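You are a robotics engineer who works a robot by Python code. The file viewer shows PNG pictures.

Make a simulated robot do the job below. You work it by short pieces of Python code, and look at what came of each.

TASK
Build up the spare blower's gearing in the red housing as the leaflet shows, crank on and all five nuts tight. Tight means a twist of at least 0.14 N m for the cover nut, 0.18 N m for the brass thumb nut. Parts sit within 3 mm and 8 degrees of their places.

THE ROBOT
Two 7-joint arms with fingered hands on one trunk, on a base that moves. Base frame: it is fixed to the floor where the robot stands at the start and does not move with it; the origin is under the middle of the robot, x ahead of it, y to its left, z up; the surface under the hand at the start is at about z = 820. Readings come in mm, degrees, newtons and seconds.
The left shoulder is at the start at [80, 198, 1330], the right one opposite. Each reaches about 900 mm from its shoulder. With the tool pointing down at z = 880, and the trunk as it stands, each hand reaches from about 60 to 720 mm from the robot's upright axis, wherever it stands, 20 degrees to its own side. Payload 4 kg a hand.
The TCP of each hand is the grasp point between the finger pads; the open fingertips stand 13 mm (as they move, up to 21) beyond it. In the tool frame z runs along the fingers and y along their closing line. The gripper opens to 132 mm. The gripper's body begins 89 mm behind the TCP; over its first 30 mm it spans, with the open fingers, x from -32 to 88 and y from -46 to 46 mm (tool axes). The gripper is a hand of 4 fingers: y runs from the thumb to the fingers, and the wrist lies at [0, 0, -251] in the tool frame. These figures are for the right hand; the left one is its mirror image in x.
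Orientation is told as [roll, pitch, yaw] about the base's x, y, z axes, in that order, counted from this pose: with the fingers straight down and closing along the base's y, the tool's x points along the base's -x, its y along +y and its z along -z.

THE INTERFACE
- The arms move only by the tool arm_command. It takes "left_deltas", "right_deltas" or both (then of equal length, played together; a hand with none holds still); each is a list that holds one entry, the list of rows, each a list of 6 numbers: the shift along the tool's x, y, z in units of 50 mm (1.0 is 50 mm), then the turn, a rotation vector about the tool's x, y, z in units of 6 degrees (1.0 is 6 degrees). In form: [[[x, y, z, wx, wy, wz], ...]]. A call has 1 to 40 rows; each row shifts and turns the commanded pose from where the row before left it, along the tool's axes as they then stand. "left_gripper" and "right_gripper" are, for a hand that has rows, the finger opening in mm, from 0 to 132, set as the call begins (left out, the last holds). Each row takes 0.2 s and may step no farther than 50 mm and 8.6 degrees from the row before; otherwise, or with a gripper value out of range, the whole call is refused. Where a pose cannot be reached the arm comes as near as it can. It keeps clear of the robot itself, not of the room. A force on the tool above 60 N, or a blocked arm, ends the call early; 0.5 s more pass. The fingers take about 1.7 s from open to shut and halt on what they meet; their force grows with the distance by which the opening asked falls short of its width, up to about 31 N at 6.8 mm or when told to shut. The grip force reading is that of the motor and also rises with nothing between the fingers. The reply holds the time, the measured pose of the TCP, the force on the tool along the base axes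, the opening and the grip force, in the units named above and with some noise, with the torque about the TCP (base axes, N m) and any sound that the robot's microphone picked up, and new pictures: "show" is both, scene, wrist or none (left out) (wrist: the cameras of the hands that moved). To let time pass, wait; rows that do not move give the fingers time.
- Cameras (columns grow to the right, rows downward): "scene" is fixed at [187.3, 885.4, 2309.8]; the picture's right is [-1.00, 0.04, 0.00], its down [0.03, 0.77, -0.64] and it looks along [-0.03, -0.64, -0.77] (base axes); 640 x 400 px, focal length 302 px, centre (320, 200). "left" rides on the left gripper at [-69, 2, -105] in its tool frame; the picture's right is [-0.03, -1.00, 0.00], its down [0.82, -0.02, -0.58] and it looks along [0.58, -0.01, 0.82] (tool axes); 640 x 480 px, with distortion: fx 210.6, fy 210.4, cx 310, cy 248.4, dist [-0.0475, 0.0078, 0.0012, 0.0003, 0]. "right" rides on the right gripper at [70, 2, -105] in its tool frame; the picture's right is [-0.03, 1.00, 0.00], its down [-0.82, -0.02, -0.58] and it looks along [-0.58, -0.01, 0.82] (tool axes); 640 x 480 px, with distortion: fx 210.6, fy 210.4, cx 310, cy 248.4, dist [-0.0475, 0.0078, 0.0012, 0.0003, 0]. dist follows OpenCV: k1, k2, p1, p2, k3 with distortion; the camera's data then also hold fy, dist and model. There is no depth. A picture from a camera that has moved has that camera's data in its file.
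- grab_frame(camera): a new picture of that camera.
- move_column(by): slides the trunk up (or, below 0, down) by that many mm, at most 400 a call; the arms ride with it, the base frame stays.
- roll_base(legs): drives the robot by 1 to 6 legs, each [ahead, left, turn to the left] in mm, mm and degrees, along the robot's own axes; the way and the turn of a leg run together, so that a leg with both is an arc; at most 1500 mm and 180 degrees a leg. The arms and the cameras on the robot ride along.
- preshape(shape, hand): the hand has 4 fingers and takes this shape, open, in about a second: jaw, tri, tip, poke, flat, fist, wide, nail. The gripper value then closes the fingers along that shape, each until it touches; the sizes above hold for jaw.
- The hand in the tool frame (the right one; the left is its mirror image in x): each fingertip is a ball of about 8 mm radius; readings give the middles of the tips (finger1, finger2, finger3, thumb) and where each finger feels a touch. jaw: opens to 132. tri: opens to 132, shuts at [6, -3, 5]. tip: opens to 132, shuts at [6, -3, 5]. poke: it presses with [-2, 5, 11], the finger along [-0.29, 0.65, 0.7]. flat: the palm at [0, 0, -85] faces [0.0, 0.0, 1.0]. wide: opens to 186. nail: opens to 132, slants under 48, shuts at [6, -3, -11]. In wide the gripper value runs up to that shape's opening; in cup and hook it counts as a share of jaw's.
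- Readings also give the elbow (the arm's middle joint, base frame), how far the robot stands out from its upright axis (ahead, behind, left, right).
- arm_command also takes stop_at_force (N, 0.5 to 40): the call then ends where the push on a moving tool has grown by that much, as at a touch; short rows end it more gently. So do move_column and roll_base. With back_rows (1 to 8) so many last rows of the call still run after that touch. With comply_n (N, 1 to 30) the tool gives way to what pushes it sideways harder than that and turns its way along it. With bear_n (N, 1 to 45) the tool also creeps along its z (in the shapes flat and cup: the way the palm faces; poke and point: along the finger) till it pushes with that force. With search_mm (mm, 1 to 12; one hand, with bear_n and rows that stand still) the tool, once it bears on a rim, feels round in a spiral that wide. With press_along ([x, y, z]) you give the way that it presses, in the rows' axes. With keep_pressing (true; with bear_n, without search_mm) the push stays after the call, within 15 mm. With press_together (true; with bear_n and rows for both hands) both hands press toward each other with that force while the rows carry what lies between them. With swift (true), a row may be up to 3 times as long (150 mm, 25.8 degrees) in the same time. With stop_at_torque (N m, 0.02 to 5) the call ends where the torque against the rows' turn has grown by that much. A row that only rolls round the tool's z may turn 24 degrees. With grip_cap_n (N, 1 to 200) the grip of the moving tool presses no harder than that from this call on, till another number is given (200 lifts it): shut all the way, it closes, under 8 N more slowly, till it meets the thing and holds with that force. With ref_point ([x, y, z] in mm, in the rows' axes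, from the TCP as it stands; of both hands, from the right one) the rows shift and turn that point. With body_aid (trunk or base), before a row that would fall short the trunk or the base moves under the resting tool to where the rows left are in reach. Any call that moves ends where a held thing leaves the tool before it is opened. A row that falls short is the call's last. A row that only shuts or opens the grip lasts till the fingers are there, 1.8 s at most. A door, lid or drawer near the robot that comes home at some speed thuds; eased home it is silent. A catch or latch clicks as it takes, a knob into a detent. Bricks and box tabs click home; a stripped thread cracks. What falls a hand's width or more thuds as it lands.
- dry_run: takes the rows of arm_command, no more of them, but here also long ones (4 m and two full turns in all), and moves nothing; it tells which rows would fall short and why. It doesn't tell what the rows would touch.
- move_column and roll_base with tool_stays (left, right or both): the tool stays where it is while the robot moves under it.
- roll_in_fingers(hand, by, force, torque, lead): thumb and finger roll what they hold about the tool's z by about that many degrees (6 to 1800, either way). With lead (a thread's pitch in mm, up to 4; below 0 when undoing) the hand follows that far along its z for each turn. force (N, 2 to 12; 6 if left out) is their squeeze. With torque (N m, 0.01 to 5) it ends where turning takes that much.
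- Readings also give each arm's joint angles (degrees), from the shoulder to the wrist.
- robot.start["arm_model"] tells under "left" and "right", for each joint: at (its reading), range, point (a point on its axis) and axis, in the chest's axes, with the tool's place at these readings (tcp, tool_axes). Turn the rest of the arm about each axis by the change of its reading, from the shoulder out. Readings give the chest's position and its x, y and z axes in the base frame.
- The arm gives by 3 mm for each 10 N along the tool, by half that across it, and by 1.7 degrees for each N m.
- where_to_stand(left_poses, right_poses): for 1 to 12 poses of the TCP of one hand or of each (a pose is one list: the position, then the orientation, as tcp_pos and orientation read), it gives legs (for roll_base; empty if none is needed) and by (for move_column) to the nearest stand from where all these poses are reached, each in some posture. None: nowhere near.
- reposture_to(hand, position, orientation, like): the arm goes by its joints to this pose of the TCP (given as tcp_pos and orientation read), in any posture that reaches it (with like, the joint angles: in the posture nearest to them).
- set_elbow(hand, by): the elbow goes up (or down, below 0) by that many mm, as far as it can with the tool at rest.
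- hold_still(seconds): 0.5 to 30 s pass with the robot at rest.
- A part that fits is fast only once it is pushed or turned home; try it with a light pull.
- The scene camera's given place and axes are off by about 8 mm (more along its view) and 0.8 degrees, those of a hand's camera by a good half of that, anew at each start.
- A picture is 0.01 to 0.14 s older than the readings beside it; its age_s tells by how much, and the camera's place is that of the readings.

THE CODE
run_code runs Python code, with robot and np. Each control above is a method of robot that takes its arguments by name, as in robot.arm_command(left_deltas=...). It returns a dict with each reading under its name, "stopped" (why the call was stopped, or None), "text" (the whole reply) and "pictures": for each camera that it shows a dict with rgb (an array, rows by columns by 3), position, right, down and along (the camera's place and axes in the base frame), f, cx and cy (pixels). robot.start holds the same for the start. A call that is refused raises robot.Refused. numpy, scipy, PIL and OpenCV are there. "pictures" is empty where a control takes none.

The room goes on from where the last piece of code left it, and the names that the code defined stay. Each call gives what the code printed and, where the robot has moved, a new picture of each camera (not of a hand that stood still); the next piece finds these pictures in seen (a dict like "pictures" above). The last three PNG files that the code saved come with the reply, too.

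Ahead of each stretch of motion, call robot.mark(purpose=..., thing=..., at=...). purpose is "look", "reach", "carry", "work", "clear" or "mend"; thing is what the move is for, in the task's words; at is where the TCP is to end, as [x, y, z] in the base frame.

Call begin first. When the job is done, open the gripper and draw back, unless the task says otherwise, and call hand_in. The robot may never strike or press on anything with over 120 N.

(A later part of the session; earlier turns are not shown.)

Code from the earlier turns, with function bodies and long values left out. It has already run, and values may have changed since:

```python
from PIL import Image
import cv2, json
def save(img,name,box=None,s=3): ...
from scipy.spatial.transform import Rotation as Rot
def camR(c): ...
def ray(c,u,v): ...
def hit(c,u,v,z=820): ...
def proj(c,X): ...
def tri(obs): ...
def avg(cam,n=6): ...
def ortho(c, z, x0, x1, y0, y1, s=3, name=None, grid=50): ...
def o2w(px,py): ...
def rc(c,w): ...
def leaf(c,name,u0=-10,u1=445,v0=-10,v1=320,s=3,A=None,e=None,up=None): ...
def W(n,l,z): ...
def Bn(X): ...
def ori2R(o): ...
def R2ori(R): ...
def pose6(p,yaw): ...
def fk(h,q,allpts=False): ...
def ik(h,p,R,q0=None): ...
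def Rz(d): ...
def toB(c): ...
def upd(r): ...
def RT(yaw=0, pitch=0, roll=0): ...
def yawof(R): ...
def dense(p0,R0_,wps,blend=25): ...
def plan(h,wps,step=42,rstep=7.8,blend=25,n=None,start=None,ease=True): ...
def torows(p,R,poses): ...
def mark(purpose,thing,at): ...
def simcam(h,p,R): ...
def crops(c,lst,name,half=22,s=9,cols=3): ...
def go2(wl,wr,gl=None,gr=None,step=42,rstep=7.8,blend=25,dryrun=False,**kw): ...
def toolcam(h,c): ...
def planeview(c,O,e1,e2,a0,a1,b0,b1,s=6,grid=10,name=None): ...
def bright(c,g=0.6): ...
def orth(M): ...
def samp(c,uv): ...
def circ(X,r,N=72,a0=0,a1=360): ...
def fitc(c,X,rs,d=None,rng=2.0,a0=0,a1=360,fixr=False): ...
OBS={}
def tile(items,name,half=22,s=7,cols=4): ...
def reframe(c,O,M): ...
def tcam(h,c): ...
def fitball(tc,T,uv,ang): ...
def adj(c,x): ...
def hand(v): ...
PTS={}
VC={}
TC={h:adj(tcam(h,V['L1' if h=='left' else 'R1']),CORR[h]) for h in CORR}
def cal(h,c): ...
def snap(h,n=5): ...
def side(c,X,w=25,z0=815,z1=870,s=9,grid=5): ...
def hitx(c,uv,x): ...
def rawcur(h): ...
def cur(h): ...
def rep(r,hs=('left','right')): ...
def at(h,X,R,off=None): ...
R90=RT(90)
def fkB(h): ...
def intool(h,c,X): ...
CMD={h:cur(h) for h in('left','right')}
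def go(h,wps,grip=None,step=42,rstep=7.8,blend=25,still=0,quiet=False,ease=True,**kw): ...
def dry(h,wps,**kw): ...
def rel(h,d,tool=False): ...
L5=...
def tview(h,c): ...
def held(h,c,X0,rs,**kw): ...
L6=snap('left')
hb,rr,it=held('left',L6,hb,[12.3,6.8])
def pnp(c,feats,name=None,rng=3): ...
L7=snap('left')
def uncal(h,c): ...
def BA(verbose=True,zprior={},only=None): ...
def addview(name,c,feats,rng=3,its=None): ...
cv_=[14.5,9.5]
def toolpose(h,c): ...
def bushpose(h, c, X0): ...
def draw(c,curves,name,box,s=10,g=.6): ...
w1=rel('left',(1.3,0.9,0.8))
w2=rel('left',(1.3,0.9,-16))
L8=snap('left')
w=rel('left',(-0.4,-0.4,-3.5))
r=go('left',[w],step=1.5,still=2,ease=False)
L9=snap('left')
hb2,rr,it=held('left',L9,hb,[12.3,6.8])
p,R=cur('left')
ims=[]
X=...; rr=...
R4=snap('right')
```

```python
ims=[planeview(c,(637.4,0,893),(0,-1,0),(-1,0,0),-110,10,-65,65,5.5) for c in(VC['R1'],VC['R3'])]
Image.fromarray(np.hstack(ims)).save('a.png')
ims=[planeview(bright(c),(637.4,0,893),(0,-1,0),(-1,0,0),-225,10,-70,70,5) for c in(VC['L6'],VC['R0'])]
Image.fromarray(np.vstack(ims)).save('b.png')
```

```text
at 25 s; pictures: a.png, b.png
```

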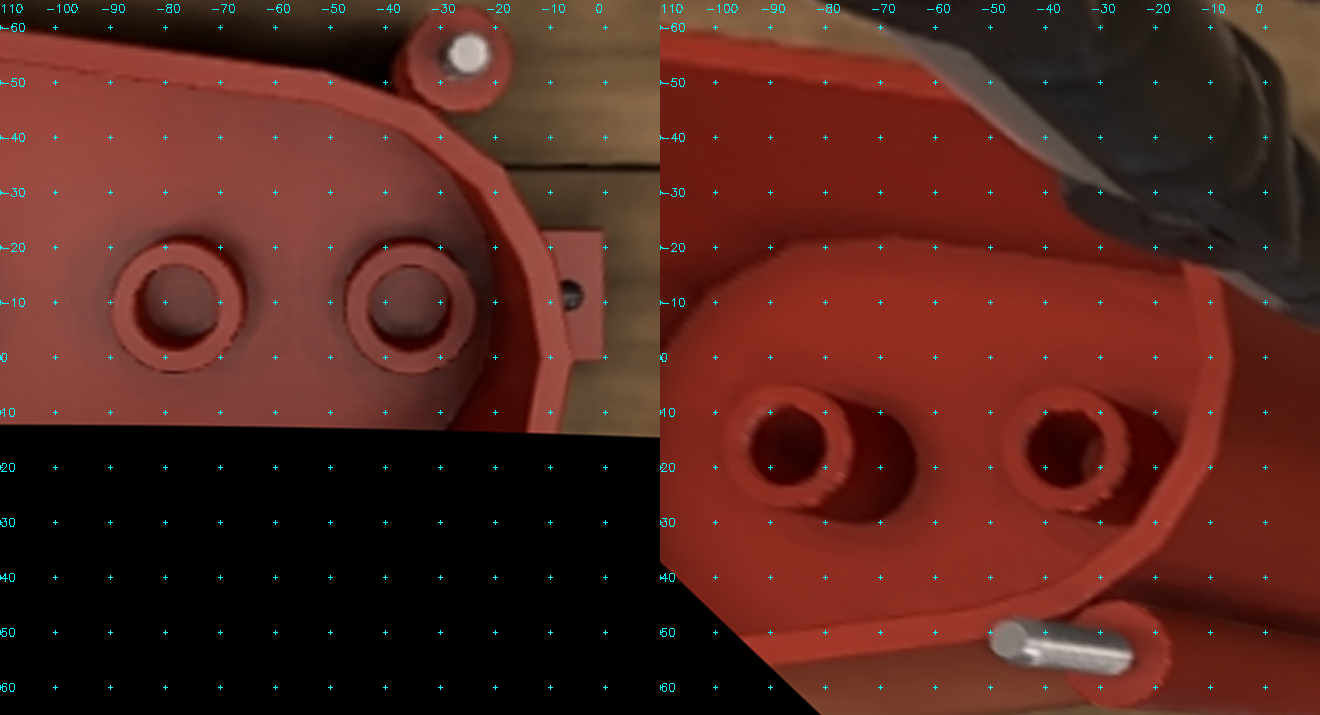

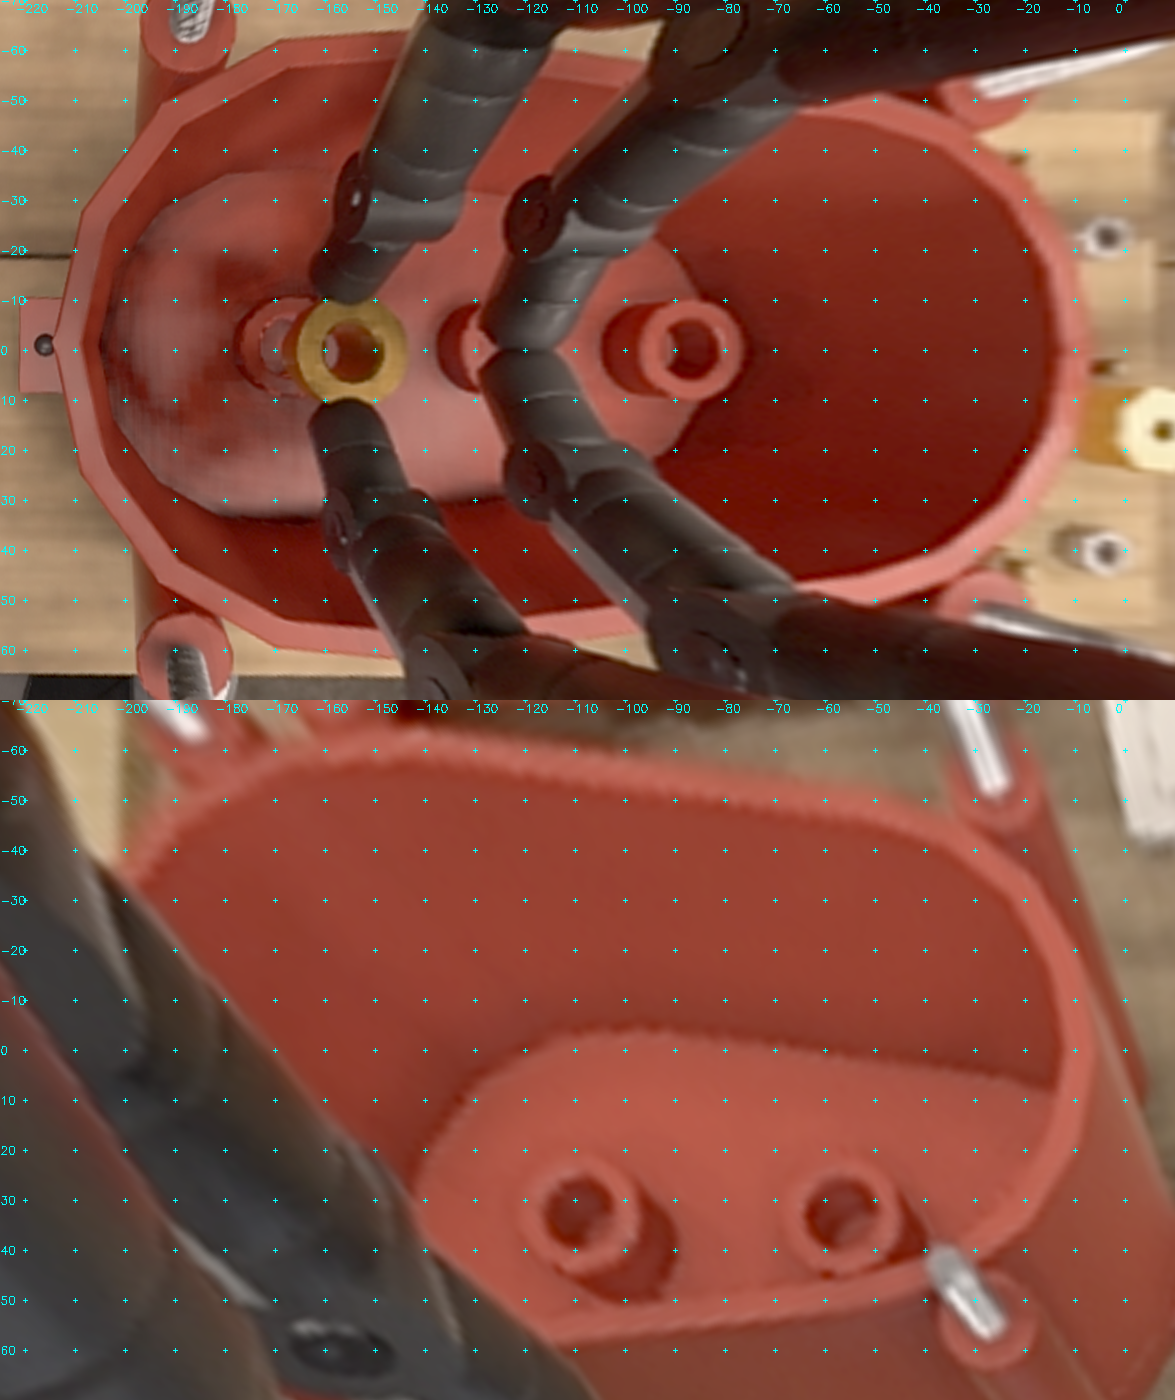

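```python
half=[(0,11.8),(17.5,15),(31,22.5),(41,35),(46,51),(58.5,143),(56.5,169),(45,190),(25,205),(0,210)]
half_o=[(0,6),(19.5,10),(34.5,19),(45.5,33),(51.5,50),(63.8,143),(61.5,171),(49,193.5),(27.5,209.5),(0,215.5)]
def poly(hf):
    P_=np.array(hf+[(-a,b) for a,b in hf[-2:0:-1]],float);return np.stack([637.3+P_[:,0]+(P_[:,1]-33)*0.0065,P_[:,1]],1)
PI_,PO_=poly(half),poly(half_o)
def segd(Q,P_):
    A=P_;B=np.roll(P_,-1,0);d=B-A;t=np.clip(((Q[:,None]-A)*d).sum(2)/(d*d).sum(1),0,1);D=np.linalg.norm(Q[:,None]-(A+t[...,None]*d),axis=2).min(1)
    cr=d[:,0]*(Q[:,None,1]-A[:,1])-d[:,1]*(Q[:,None,0]-A[:,0]);ins=(cr>0).all(1)|(cr<0).all(1);return np.where(ins,-D,D)
def fingers(w,widle,h='left'):
    # w: tip half distance of the thumb pair, widle: of the other pair
    def fing(y): return np.array([(y,np.interp(y,[6,18,21],[1.5,3.7,4.8])),(np.interp(y,[6,17.9,28,74],[24.3,33.2,41.7,69]),-12.6),(np.interp(y,[6,17.9,28,74],[40.2,45.5,50.5,60]),np.interp(y,[6,17.9,28,74],[-40.6,-42.5,-44.5,-50])),(30,-90)])
    def thumb(y): return np.array([(y,4.6),(np.interp(y,[6,17.8,28,74],[17,26.5,35.2,70]),-17.4),(np.interp(y,[6,17.8,28,74],[36,41.5,47,60]),-46),(30,-90)])
    sx=-1 if h=='left' else 1;out=[]
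    for x,sg,J in((18*sx,1,fing(w)),(18*sx,-1,thumb(w)),(-18*sx,1,fing(widle)),(-18*sx,-1,fing(widle))):
        for i,rad in enumerate((8.3,8.8,9.5)):
            for t in np.linspace(0,1,8): q=J[i]*(1-t)+J[i+1]*t;out.append((x,sg*q[0],q[1],rad))
    return np.array(out)
CYL=[]
def clear(p,R,Fg,extra=(),who=False):
    Q=p+Fg[:,:3]@R.T;dh=np.maximum(-segd(Q[:,:2],PI_),segd(Q[:,:2],PO_));dz=Q[:,2]-893
    d=np.where((dh>0)&(dz>0),np.hypot(dh,dz),np.maximum(dh,dz))
    for c,rad,top in [(PTS[k],4,910) for k in('studFR','studNR','studFL','studNL')]+[(PTS[k],9.5,893) for k in('studFR','studNR','studFL','studNL')]+list(extra):
        dh=np.linalg.norm(Q[:,:2]-c[:2],axis=1)-rad;dz=Q[:,2]-top;d=np.minimum(d,np.where((dh>0)&(dz>0),np.hypot(dh,dz),np.maximum(dh,dz)))
    d=d-Fg[:,3]
    return d.reshape(4,-1).min(1) if who else d.min()
def RH(yaw,pitch=0,roll=0): return RT(yaw)@Rot.from_euler('yx',[pitch,roll],degrees=True).as_matrix()
def lowest(X,R,Fg,extra=(),marg=0):
    for z in np.arange(900,845,-1.):
        if clear(at('left',(X[0],X[1],z),R,(-18,0,4.3)),R,Fg,extra)<marg: return z+1
    return z
ex=[(PTS['bossM'],14.7,845.4)]
for nm,Fg in(('grip',fingers(19,6)),('open',fingers(21.3,21.3))):
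    res=[]
    for yaw in list(range(60,125,10))+list(range(-120,-55,10)):
        for pitch in range(-40,45,5):
            for roll in(-10,-5,0,5,10):
                res.append((lowest(PTS['bossR'],RH(yaw,pitch,roll),Fg,ex),yaw,pitch,roll))
    res.sort();print(nm,res[:14]);print([x for x in res if x[3]==0][:8]);print([x for x in res if x[3]==0 and x[2]==0][:6]);print([x for x in res if x[1]>0][:5])
```

```text
grip [(np.float64(870.0), -90, -40, -5), (np.float64(875.0), -80, -15, 0), (np.float64(876.0), -90, -20, -5), (np.float64(876.0), -80, -10, 0), (np.float64(876.0), -70, -15, 10), (np.float64(877.0), -90, -25, -5), (np.float64(877.0), -90, -15, -10), (np.float64(877.0), -80, -25, 5), (np.float64(877.0), -70, -10, 5), (np.float64(877.0), 70, 40, 5), (np.float64(877.0), 80, 5, 0), (np.float64(877.0), 80, 40, 0), (np.float64(877.0), 80, 40, 5), (np.float64(877.0), 90, 40, -5)]
[(np.float64(875.0), -80, -15, 0), (np.float64(876.0), -80, -10, 0), (np.float64(877.0), 80, 5, 0), (np.float64(877.0), 80, 40, 0), (np.float64(878.0), -80, -5, 0), (np.float64(878.0), 70, 40, 0), (np.float64(879.0), -80, -20, 0), (np.float64(879.0), 70, 35, 0)]
[(np.float64(879.0), 80, 0, 0), (np.float64(880.0), -80, 0, 0), (np.float64(885.0), -90, 0, 0), (np.float64(885.0), 90, 0, 0), (np.float64(889.0), -100, 0, 0), (np.float64(889.0), -70, 0, 0)]
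[(np.float64(877.0), 70, 40, 5), (np.float64(877.0), 80, 5, 0), (np.float64(877.0), 80, 40, 0), (np.float64(877.0), 80, 40, 5), (np.float64(877.0), 90, 40, -5)]
open [(np.float64(876.0), 80, 20, 0), (np.float64(878.0), 80, 25, 0), (np.float64(878.0), 80, 40, 0), (np.float64(879.0), 80, 15, 0), (np.float64(879.0), 80, 30, -5), (np.float64(879.0), 80, 35, 0), (np.float64(879.0), 90, 20, -5), (np.float64(879.0), 90, 25, -10), (np.float64(879.0), 90, 25, -5), (np.float64(879.0), 90, 30, -10), (np.float64(879.0), 90, 30, -5), (np.float64(879.0), 90, 35, -5), (np.float64(879.0), 90, 40, -5), (np.float64(880.0), 80, 10, 0)]
[(np.float64(876.0), 80, 20, 0), (np.float64(878.0), 80, 25, 0), (np.float64(878.0), 80, 40, 0), (np.float64(879.0), 80, 15, 0), (np.float64(879.0), 80, 35, 0), (np.float64(880.0), 80, 10, 0), (np.float64(880.0), 80, 30, 0), (np.float64(882.0), 80, 5, 0)]
[(np.float64(883.0), -80, 0, 0), (np.float64(884.0), 80, 0, 0), (np.float64(887.0), 90, 0, 0), (np.float64(888.0), -90, 0, 0), (np.float64(891.0), 100, 0, 0), (np.float64(892.0), -100, 0, 0)]
[(np.float64(876.0), 80, 20, 0), (np.float64(878.0), 80, 25, 0), (np.float64(878.0), 80, 40, 0), (np.float64(879.0), 80, 15, 0), (np.float64(879.0), 80, 30, -5)]
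at 25 s; pictures: none, as the robot has not moved
```

```python
p,R=cur('left');print(clear(p,R,fingers(22,22),who=True))
p0=CMD['left'][0]
mark('clear','brass bush',(p0[0],p0[1],930))
rows,poses=plan('left',[(p0+[0,0,2.3],R90)],start=CMD['left']);rows+=[[0.]*6]*1
r2,poses=plan('left',[((p0[0],p0[1]+6,928),R90)],start=poses[-1],step=30)
r=upd(robot.arm_command(left_deltas=[rows+r2],left_gripper=28));CMD['left']=poses[-1];rep(r,('left',))
L10=snap('left');its=[]
PTS['seatL']=PTS['bossL']+[0,0,10]
addview('L10',L10,[('seatL',[12.1,6.8]),('studFL',[3.1]),('studNL',[3.1]),('covL',cv_),('covM',cv_),('earNL',[13,4.5]),('bossR',[14.7,9.6])],its=its,rng=2.5)
R4=snap('right');addview('R4',R4,[('seatL',[12.1,6.8]),('bossM',[14.7,9.5]),('studNR',[3.1]),('thumb',[13,3.5]),('nut1',[4.2]),('nut4',[4.1])],its=its,rng=2)
tile(its,'a.png',half=19,s=5,cols=7);BA(only=['seatL','bossL','bossR','bossM'])
R135=RT(135);CIG=np.array([0,74.3,4.7]);bB=PTS['bushB']
g=at('left',(bB[0],bB[1],868),R135,CIG);print(g)
wps=[((640,380,932),RT(112),80),((g[0],g[1]-10,905),R135,25),(g,R135)]
dry('left',wps)
```

```text
[ 3.03  6.9   0.22 -0.64]
t 26.8 stopped None
 left p [637.  139.2 926.7] (raw [0.1 0.5 0.2]) ori [ 0.2  0.1 90.1] F [ 0.  -0.9  0.3] T [ 0.   -0.01  0.01] w 28.6 gf 0.1 q [-47  -3  51  67 114 155 -19]
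corr {'left': array([ 1.57,  1.41,  1.14,  0.17,  0.51, -0.09]), 'right': array([-4.93, -0.69,  2.95,  0.13,  0.01, -0.09])}
bossL [638.1 150.7 845.7] 
bossM [637.7  85.7 845.5] 
bossR [637.4  33.1 845.4] 
seatL [637.7 150.9 854.4] 
{'L1': [0.2, -0.2, -0.1, 0.07, 0.03, -0.02], 'L10': [-0.1, 0.2, -0.4, 0.05, 0.13, -0.03], 'L2': [0.2, -0.1, -0.4, 0.06, 0.08, -0.01], 'L4': [-0.3, -0.8, 0.3, -0.02, -0.06, 0.07], 'L6': [0.3, 1.2, 0.2, -0.05, -0.05, -0.04], 'L7': [-0.1, 0.9, 0.4, -0.03, -0.04, -0.14], 'R0': [-0.5, 0.5, 0.8, 0.03, -0.11, -0.0], 'R1': [-0.0, -0.6, -0.3, 0.06, 0.07, 0.0], 'R3': [0.0, -0.4, 0.1, -0.05, -0.06, 0.1], 'R4': [0.1, -0.3, -0.1, -0.02, -0.04, 0.01]}
[643.47 577.26 872.7 ]
12 rows: every row is in reach
at 27 s; pictures: scene, left, a.png
```

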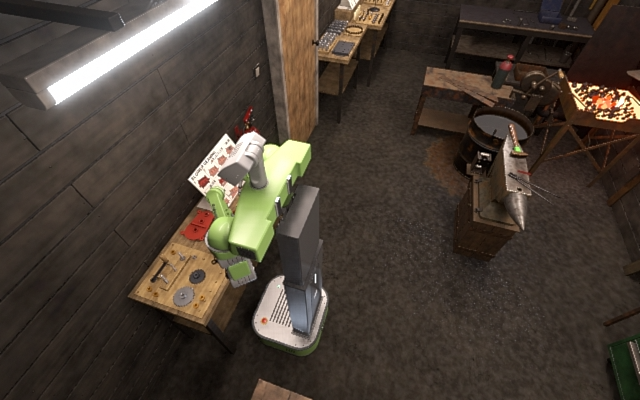

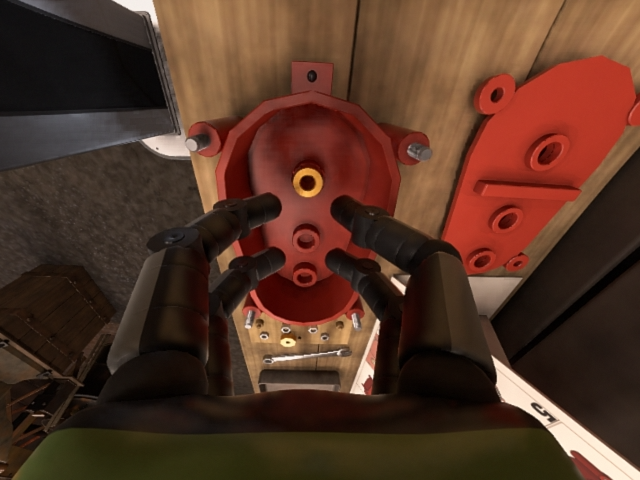

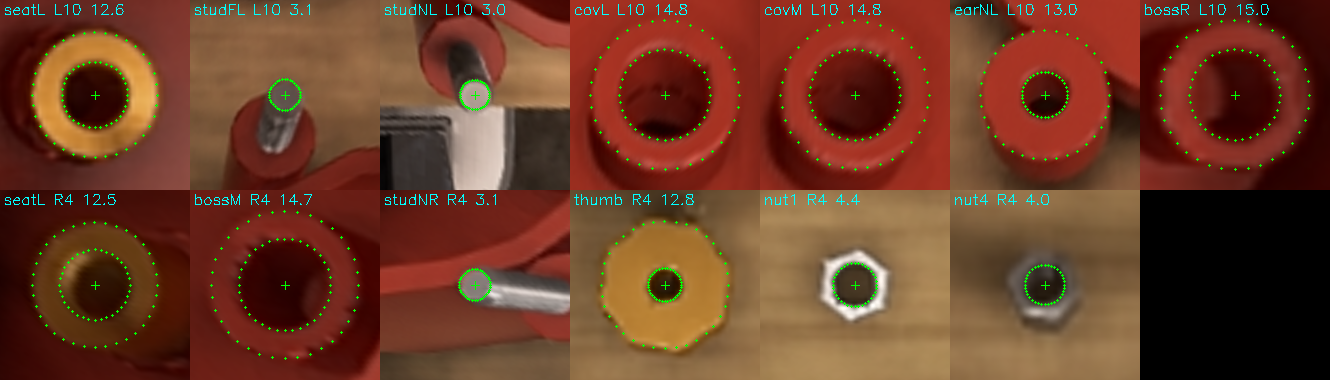

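```python
wps=[((638,230,938),RT(98),40),((640,420,932),RT(117),80),((g[0],g[1]-10,905),R135,25),(g,R135)]
mark('reach','brass bush',g)
r=go('left',wps,grip=132,still=1);print(r['left_fingertips'])
L11=snap('left');p,R=cur('left')
X,rr=fitc(L11,bB,[12.5,6.8],rng=3);print(X,rr,intool('left',L11,X))
tile([(bright(L11),X,rr,'B')],'a.png',half=50,s=8,cols=1)
```

```text
t 29.8 stopped None
 left p [639.5 578.6 872. ] (raw [ 0.5 -1.9 -1.2]) ori [  0.2  -0.  135.1] F [ 0.1 -0.2 -0.2] T [-0.02  0.    0.01] w 130.5 gf 0.1 q [ 22 -29  53  86 124 143 -33]
  cmd [643.5 577.3 872.7]
[[-18.5, 74.3, 5.2], [18.7, 74.1, 5.2], [18.1, -74.2, 5.1], [-18.8, -73.7, 5.3]]
[591.51 525.37 848.71] [12.54  6.46] [ 3.54 71.46 23.5 ]
at 30 s; pictures: scene, left, a.png
```

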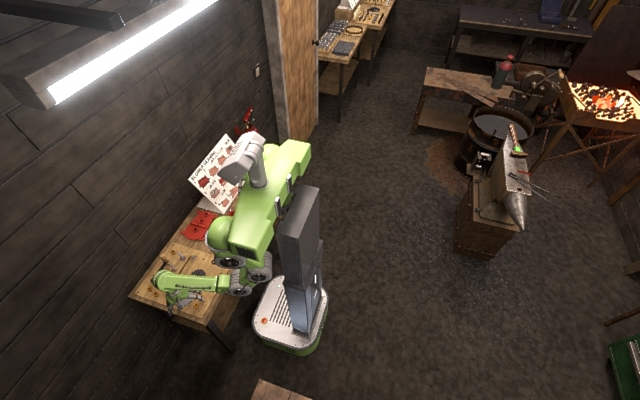

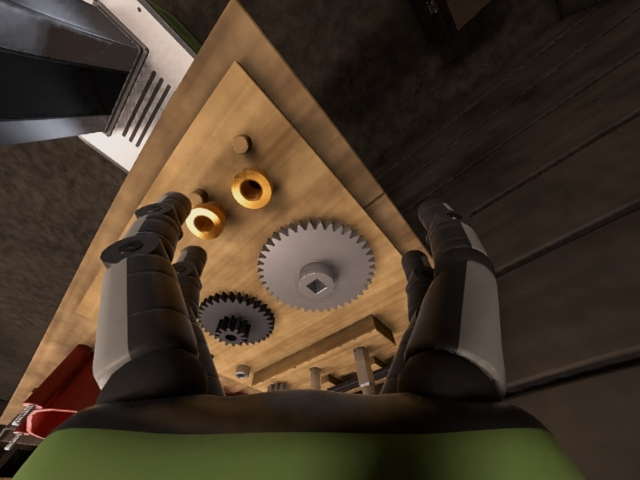

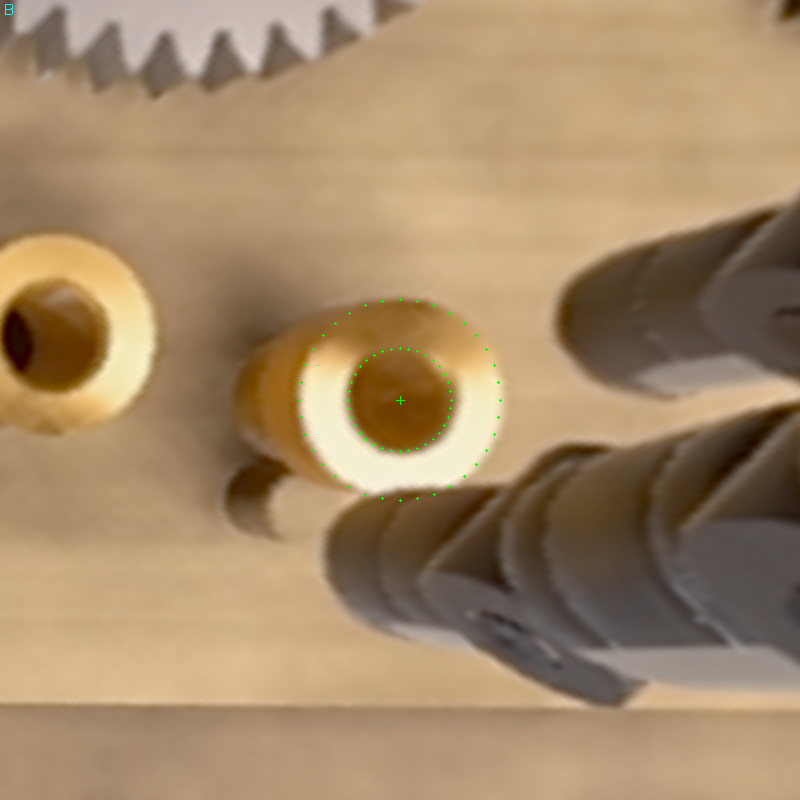

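```python
def sync(h):
    p,R=cur(h);p2,R2=rawcur(h);CMD[h]=((p+p2)/2,orth(R+R2))
sync('left')
w=rel('left',(3.5,-2.8,10.0),True);mark('reach','brass bush',w[0])
r=go('left',[w],step=6,still=1);print(r['left_fingertips'])
L12=snap('left');X,rr=fitc(L12,X,[12.5,6.8],rng=3);print(X,rr,intool('left',L12,X))
XA,rrA=fitc(L12,PTS['bushA'],[12.5,6.8],rng=3);XA1,rrA1=fitc(L11,PTS['bushA'],[12.5,6.8],rng=3);print(XA,rrA,XA1,rrA1)
t=tview('left',L12);hb=intool('left',L12,X)
draw(t,[circ(hb,12.5),circ(hb,6.8),circ(hb+[0,0,9],12.5),circ(hb+[0,0,21],8.5)],'a.png',(150,180,240,280),9)
```

```text
t 30.6 stopped None
 left p [645.1 577.9 862. ] (raw [-1.2 -0.5  0.7]) ori [  0.2  -0.  135.1] F [1.3 0.6 0.1] T [ 0.    0.   -0.02] w 130.5 gf 0.0 q [ 22 -27  50  86 126 141 -31]
  cmd [644.2 577.1 861.4]
[[-18.5, 74.3, 5.2], [18.7, 74.1, 5.2], [18.1, -74.2, 5.1], [-18.8, -73.7, 5.3]]
[592.3  526.16 848.71] [12.12  6.17] [-0.9  73.88 13.56]
[599.78 569.09 849.26] [12.5   6.88] [599.53 568.88 849.26] [12.59  6.9 ]
at 31 s; pictures: scene, left, a.png
```

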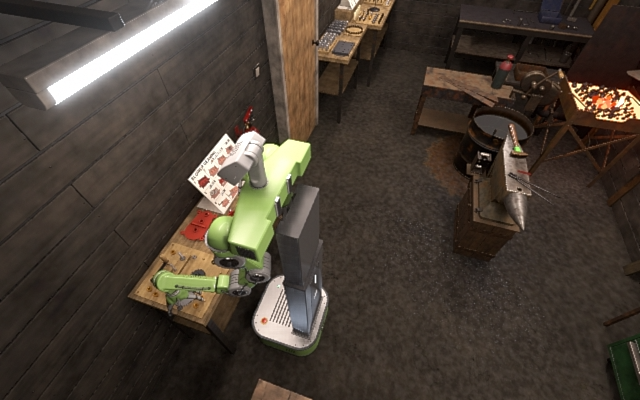

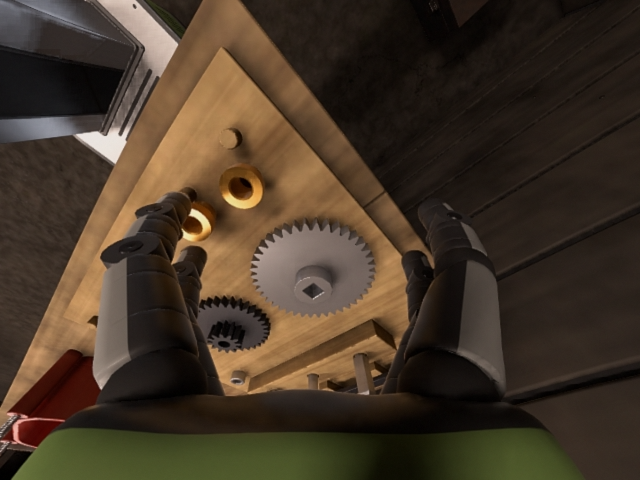

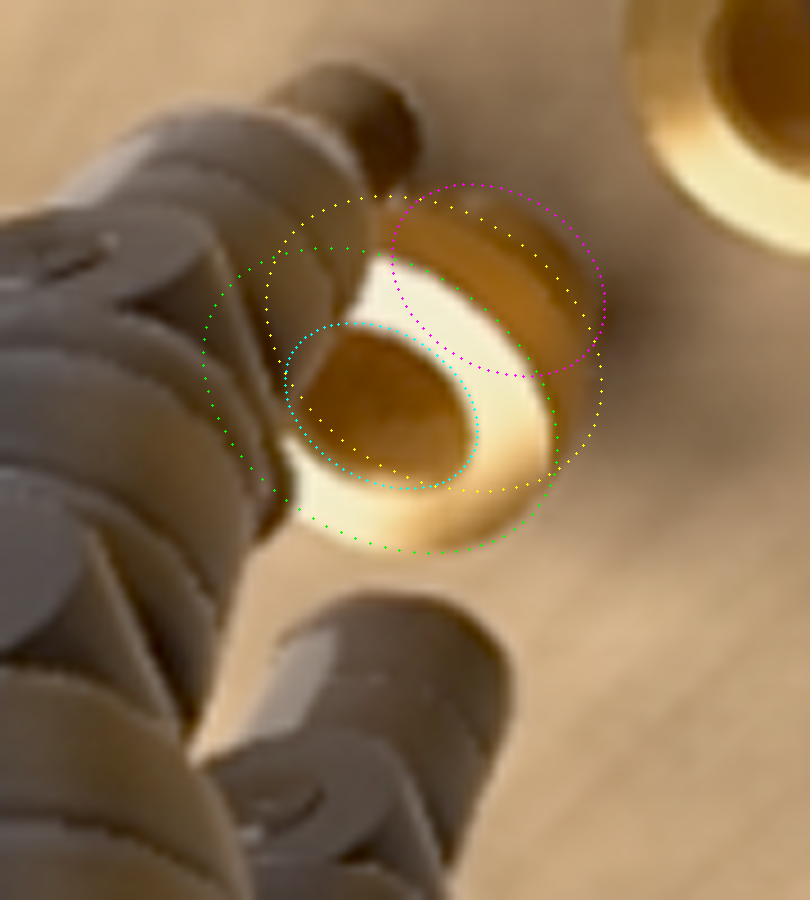

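```python
w1=rel('left',(-0.6,0,1.0),True);w=rel('left',(-0.6,0,13.5),True);mark('reach','brass bush',w[0])
r=go('left',[w1,w],step=1.5,blend=.5,stop_at_force=16,ease=False);print(r['left_fingertips'])
L13=snap('left');X,rr=fitc(L13,X,[12.5,6.8],rng=2);print(X,rr,intool('left',L13,X))
t=tview('left',L13);hb=intool('left',L13,X)
draw(t,[circ(hb,12.5),circ(hb,6.8),circ(hb+[0,0,9],12.5),circ(hb+[0,0,21],8.5)],'a.png',(150,180,240,280),9)
```

```text
t 33.1 stopped None
 left p [643.6 577.9 848.9] (raw [ 0.6 -1.3 -0.9]) ori [  0.6   0.  135.2] F [-1.  -0.2  2.3] T [-0.15  0.17 -0.01] w 130.5 gf 0.1 q [ 22 -26  48  86 128 138 -29]
 | left_touch: [[-12.4, 73.9, 2.9], [12.0, 73.4, 2.3], -, -]
  cmd [643.7 577.5 847.9]
[[-18.5, 74.3, 5.2], [18.7, 74.1, 5.2], [18.1, -74.2, 5.1], [-18.8, -73.7, 5.3]]
[592.3  525.4  848.71] [12.52  6.71] [ 0.63 73.36  0.92]
at 33 s; pictures: scene, left, a.png
```

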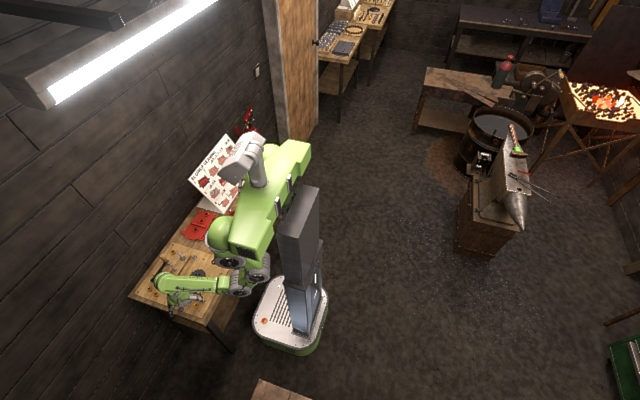

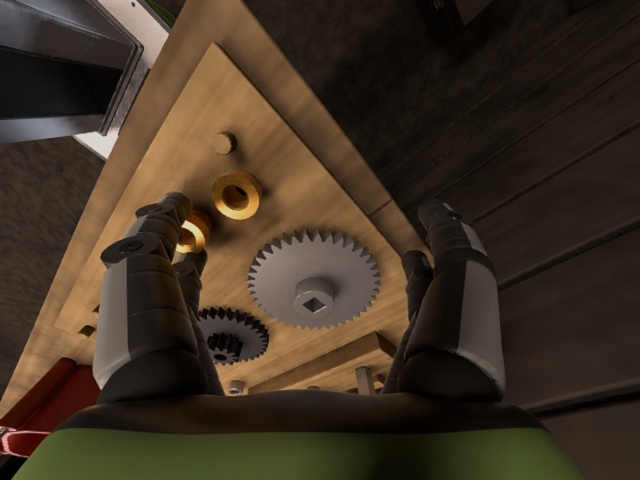

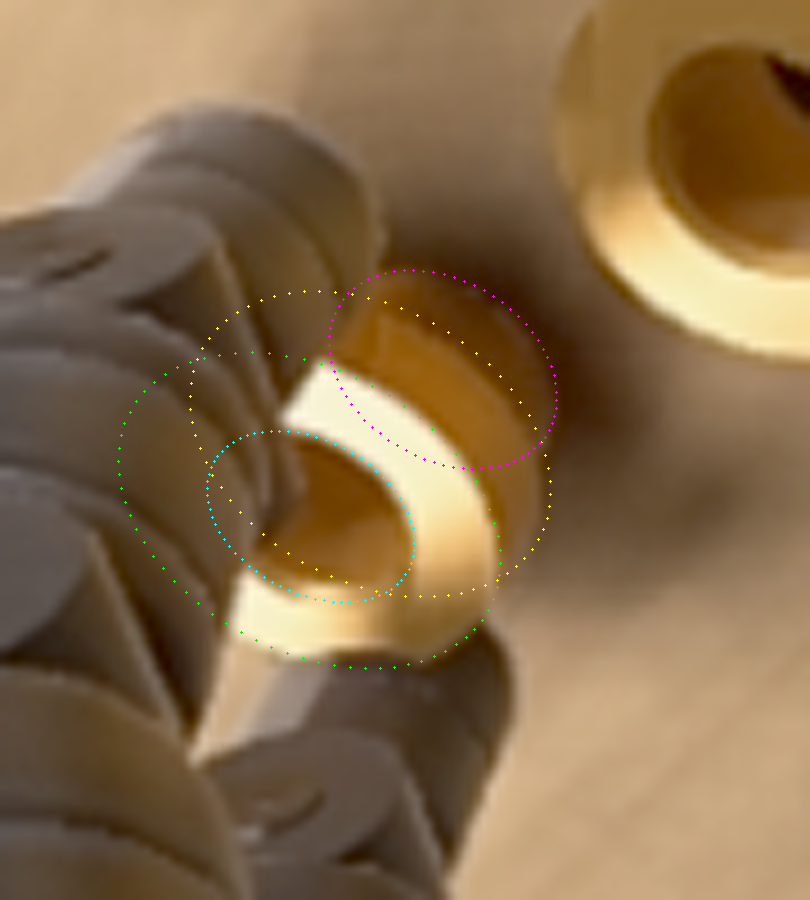

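```python
w=rel('left',(0,0,16));mark('carry','brass bush',w[0])
r=go('left',[w],step=6,still=1);print(r['left_fingertips'])
L14=snap('left');t=tview('left',L14)
hb2,rr,_=held('left',L14,hb,[12.5,6.8],rng=1.5);print(hb,hb2,rr)
draw(t,[circ(hb,12.5),circ(hb,6.8),circ(hb+[0,0,9],12.5),circ(hb+[0,0,21],8.5)],'a.png',(150,180,240,280),9)
R180=RT(180);bR=PTS['bossR']
for z in(868,854.5):
    pp=at('left',(bR[0],bR[1],z),R180,hb);print(pp,clear(pp,R180,fingers(74,74),[(PTS['bossL'],14.7,845.4),(PTS['bossL'],12.5,854.5)],who=True))
```

```text
t 34.6 stopped None
 left p [644.3 577.  864.4] (raw [-0.5 -0.  -0.3]) ori [  0.2   0.  135.2] F [ 1.  -0.4 -1.2] T [ 0.02 -0.02 -0.03] w 130.5 gf 0.0 q [ 22 -27  51  86 125 141 -32]
 | left_touch: [[-12.6, 74.4, 2.8], [11.7, 72.8, 2.1], -, -]
  cmd [643.7 577.5 863.9]
[[-18.5, 74.3, 5.2], [18.7, 74.1, 5.2], [18.1, -74.2, 5.1], [-18.8, -73.7, 5.3]]
[ 0.63 73.36  0.92] [ 0.22 72.99  0.92] [12.21  6.5 ]
[636.76 106.42 868.92] [ 6.46 14.6   6.9  15.31]
[636.76 106.42 855.42] [ 6.46 13.13  6.9  11.73]
at 35 s; pictures: scene, left, a.png
```

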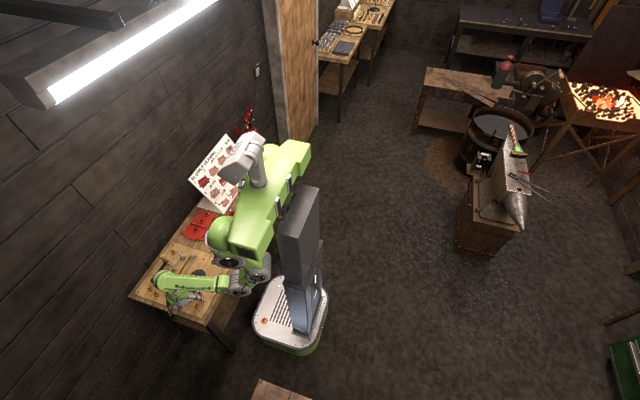

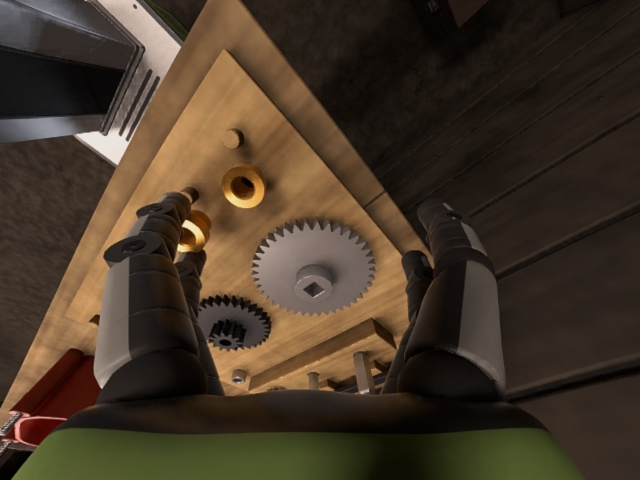

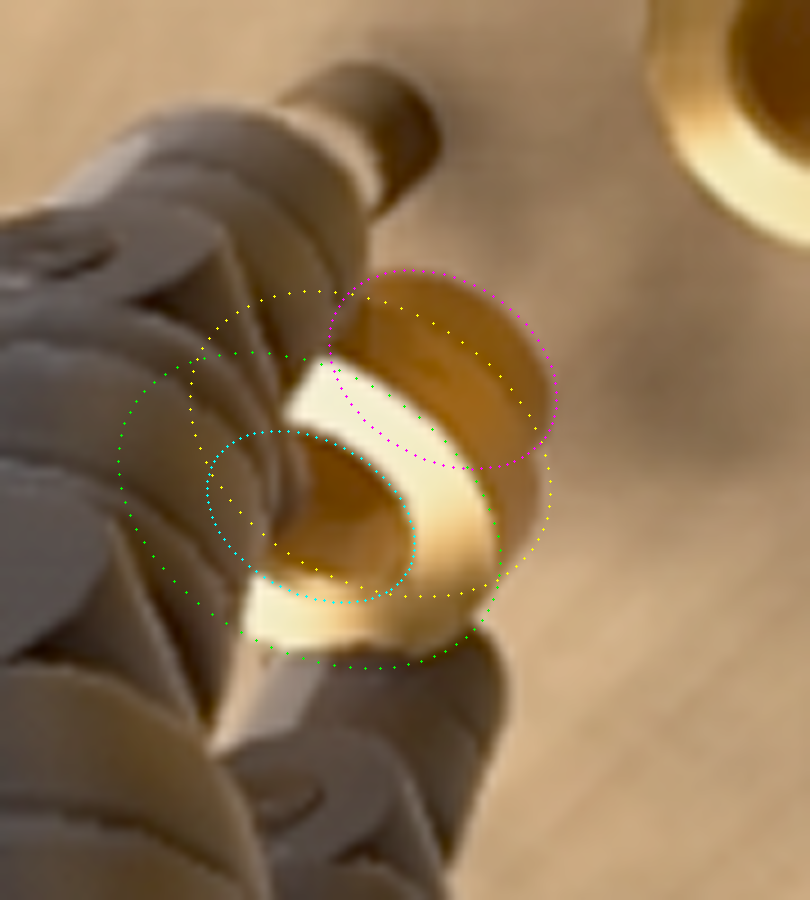

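```python
hb=np.array([0.3,73.1,1.2]);sync('left');p=CMD['left'][0]
g=at('left',(bR[0],bR[1],912),R180,hb)
wps=[((p[0],p[1]-15,925),R135,35),((637,330,938),RT(165),80),((g[0],g[1]+6,938),R180,14),(g,R180)]
dry('left',wps,step=34)
mark('carry','brass bush',g)
r=go('left',wps,step=34,still=1);print(r['left_fingertips'])
L15=snap('left');t=tview('left',L15)
hb2,rr,_=held('left',L15,hb,[12.5,6.8],rng=1.5);print(hb,hb2,rr)
R5=snap('right');save(bright(R5,.7)['rgb'],'b.png',(420,60,640,260),5)
save(bright(L15,.7)['rgb'],'a.png',(120,100,420,330),4)
```

```text
17 rows: every row is in reach
t 38.9 stopped None
 left p [635.8 106.8 913.4] (raw [ 0.3  0.2 -1. ]) ori [ -0.2   0.1 179.9] F [ 1.1  0.6 -0.2] T [ 0.01  0.03 -0.02] w 131.2 gf 0.0 q [-50  10  30  76 112 156  73]
 | left_touch: [[-12.3, 74.3, 1.5], [12.2, 74.1, 2.7], -, -]
  cmd [637.1 106.2 913.2]
[[-17.9, 75.5, 4.7], [18.2, 74.1, 6.8], [18.1, -74.2, 5.1], [-18.8, -73.7, 5.3]]
[ 0.3 73.1  1.2] [ 0.34 72.85  1.2 ] [12.44  7.05]
at 39 s; pictures: scene, left, b.png, a.png
```

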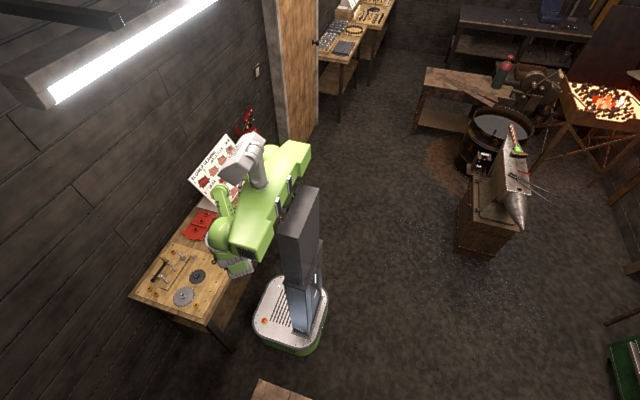

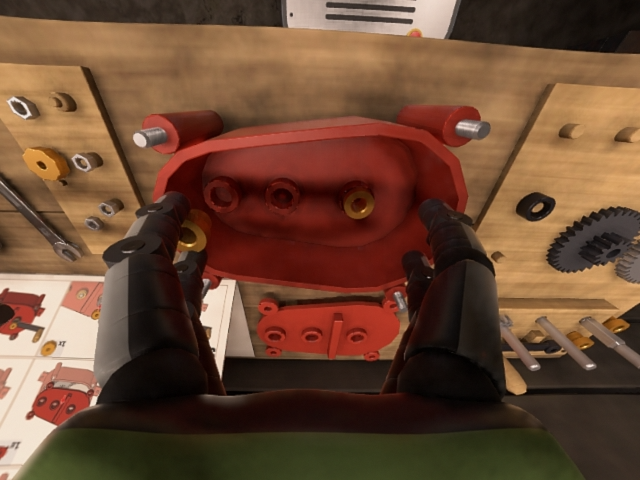

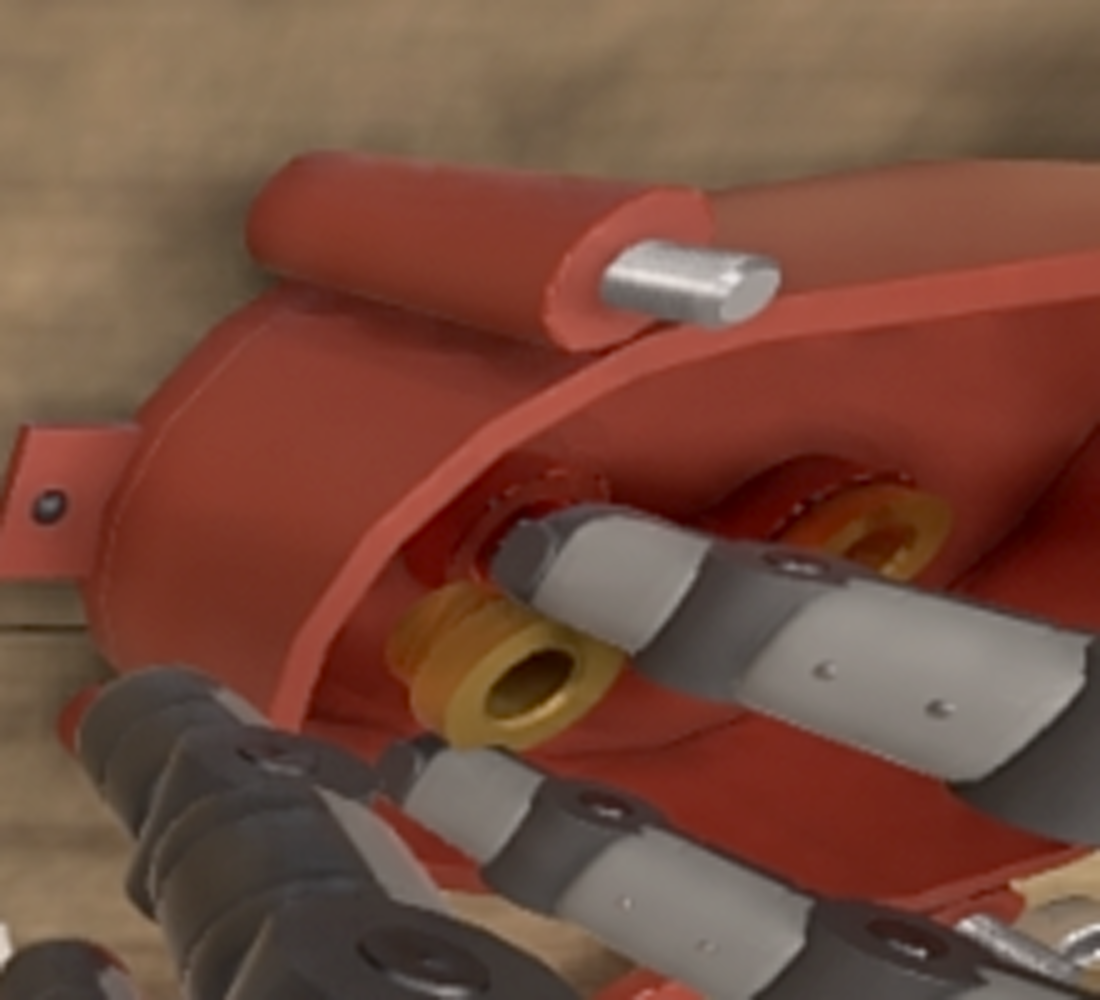

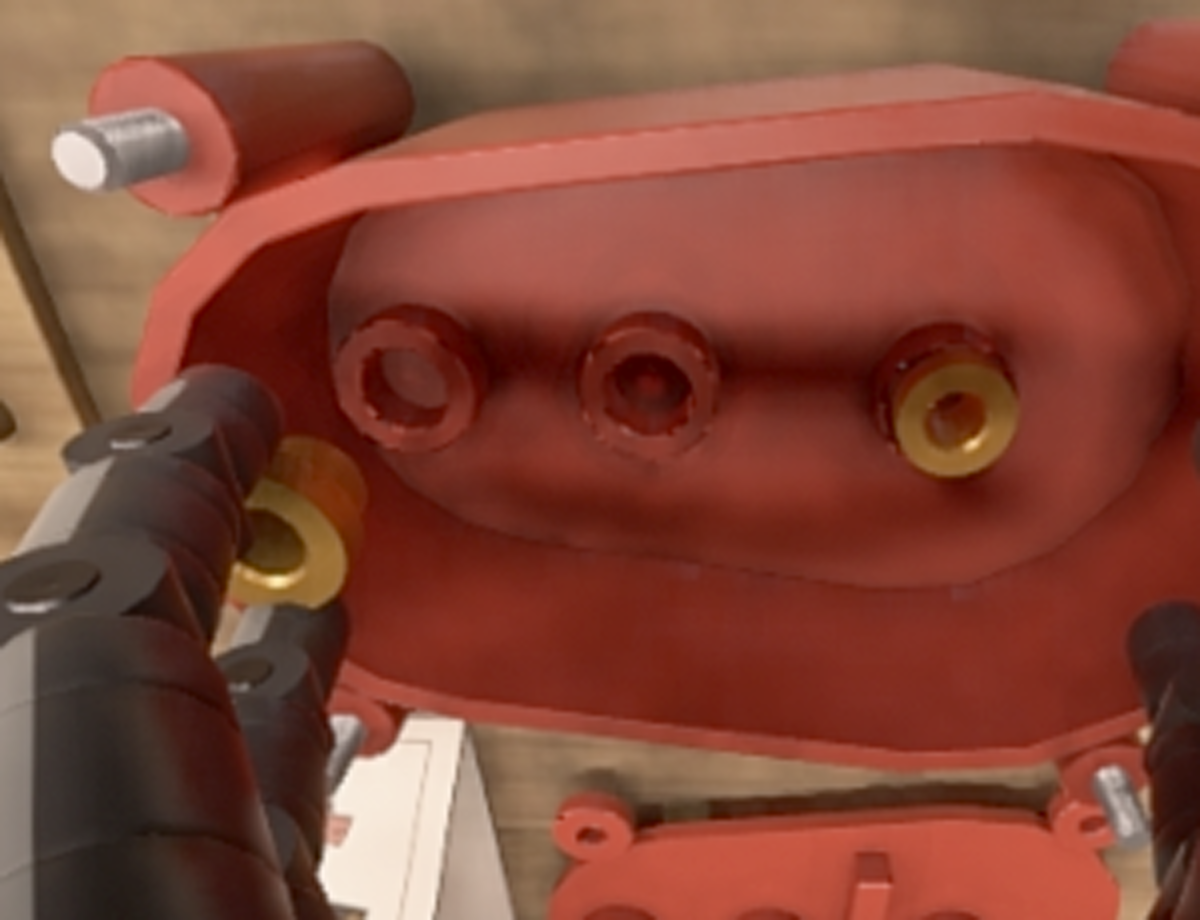

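```python
its=[]
addview('L15',L15,[('seatL',[12.5,6.8]),('bossR',[14.7,9.6]),('bossM',[14.7,9.6]),('studNR',[3.1]),('studNL',[3.1]),('covL',cv_),('covM',cv_),('covR',cv_),('earNR',[13,4.5]),('earFR',[13,4.5]),('thumb',[13,3.5]),('nut1',[4.2]),('nut4',[4.1]),('spB',[12.4,8.7])],its=its,rng=2.5)
BA(only=['seatL','bossL','bossR','bossM','studNR','studNL','studFR','studFL'])
p,R=toolpose('left',VC['L15']);top=p+R@hb2
RS=VC['R4']   # the right camera has not moved
Rn=dict(RS,rgb=R5['rgb']);X,rr=fitc(Rn,top,[12.5,6.8],rng=2);its.append((Rn,X,rr,'held R'))
tile(its,'a.png',half=19,s=5,cols=7)
T3,e_=tri([(Rn,*proj(Rn,X)[0]),(VC['L15'],*proj(VC['L15'],top)[0])]);print(top,T3,e_,'tool',R.T@(T3-p))
d=PTS['bossR']+[0,0,21+5]-T3;print(d)
if np.abs(d[:2]).max()<4:
    w1=rel('left',(d[0],d[1],-10));w=rel('left',d);mark('carry','brass bush',w[0])
    r=go('left',[w1,w],step=9,blend=4,still=1)
    L16=snap('left');c16,o=pnp(L16,[('seatL',[12.5,6.8]),('bossM',[14.7,9.6]),('studNR',[3.1]),('studNL',[3.1]),('nut4',[4.1]),('nut1',[4.2])],'b.png')
    hb3,rr,_=held('left',L16,hb2,[12.5,6.8],rng=1.5);p,R=toolpose('left',c16);print(hb3,'top',p+R@hb3,'boss',PTS['bossR'])
    draw(c16,[circ(PTS['bossR'],14.7),circ(PTS['bossR'],9.5),circ(p+R@(hb3+[0,0,21]),8.5),circ(p+R@hb3,12.5)],'c.png',(150,170,250,270),9)
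```

```text
corr {'left': array([ 1.43,  1.42,  1.11,  0.18,  0.55, -0.11]), 'right': array([-4.9 , -1.13,  2.89, -0.06, -0.  , -0.13])}
bossL [638.2 150.6 845.4] L6[0.7 0. ]
bossM [637.8  85.5 845.4] 
bossR [637.4  32.7 845.3] 
seatL [637.8 150.8 854.3] 
studFL [702.3 187.5 910.4] 
studFR [691.7  26.4 911.2] 
studNL [574.6 188.2 910.3] 
studNR [583.4  27.2 910.5] 
{'L1': [0.4, -0.2, -0.1, 0.04, -0.01, 0.0], 'L10': [-0.2, 0.4, 0.1, 0.03, 0.12, -0.01], 'L15': [0.5, -0.3, -0.8, 0.04, 0.05, -0.14], 'L2': [0.2, -0.1, -0.4, 0.05, 0.06, -0.0], 'L4': [-0.3, -0.8, 0.3, -0.02, -0.06, 0.07], 'L6': [0.2, 1.3, 0.6, -0.05, -0.07, -0.01], 'L7': [-0.3, 1.1, 0.7, -0.03, -0.04, -0.1], 'R0': [-0.2, 0.1, 0.3, 0.08, -0.07, -0.03], 'R1': [-0.2, -0.6, -0.1, 0.08, 0.05, 0.01], 'R3': [-0.1, -0.3, 0.0, -0.08, -0.05, 0.07], 'R4': [-0.1, -0.3, -0.1, -0.04, -0.03, -0.0]}
[636.71  33.73 911.13] [637.3  33.2 910.4] [array([ 0. , -0.1]), array([0. , 0.2])] tool [ 0.93 73.39  1.94]
[  0.07  -0.48 -39.1 ]
t 40.6 stopped None
 left p [637.8 106.1 872.7] (raw [ 0.2 -0.2 -0.6]) ori [  -0.2    0.2 -179.9] F [-0.6 -0.  -0.4] T [ 0.01 -0.04 -0.03] w 130.8 gf 0.0 q [-51  13  20  78 122 145  83]
 | left_touch: [[-11.7, 73.4, 2.4], [12.3, 74.5, 3.3], -, -]
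  cmd [637.2 105.7 874.1]
pnp shift [ -0.47 -16.81  -2.06] rot [-0.46  5.24  2.67] {'seatL': array([ 2.5, -3.4]), 'bossM': array([ 2.3, -0.2]), 'studNR': array([-0.8,  0.3]), 'studNL': array([-0.3,  0.1]), 'nut4': array([-30.6,  11.5]), 'nut1': array([  0.6, -16.3])}
[-0.1  72.02  1.2 ] top [638.9   29.51 862.85] boss [637.36  32.71 845.29]
at 41 s; pictures: scene, left, a.png, b.png, c.png
```

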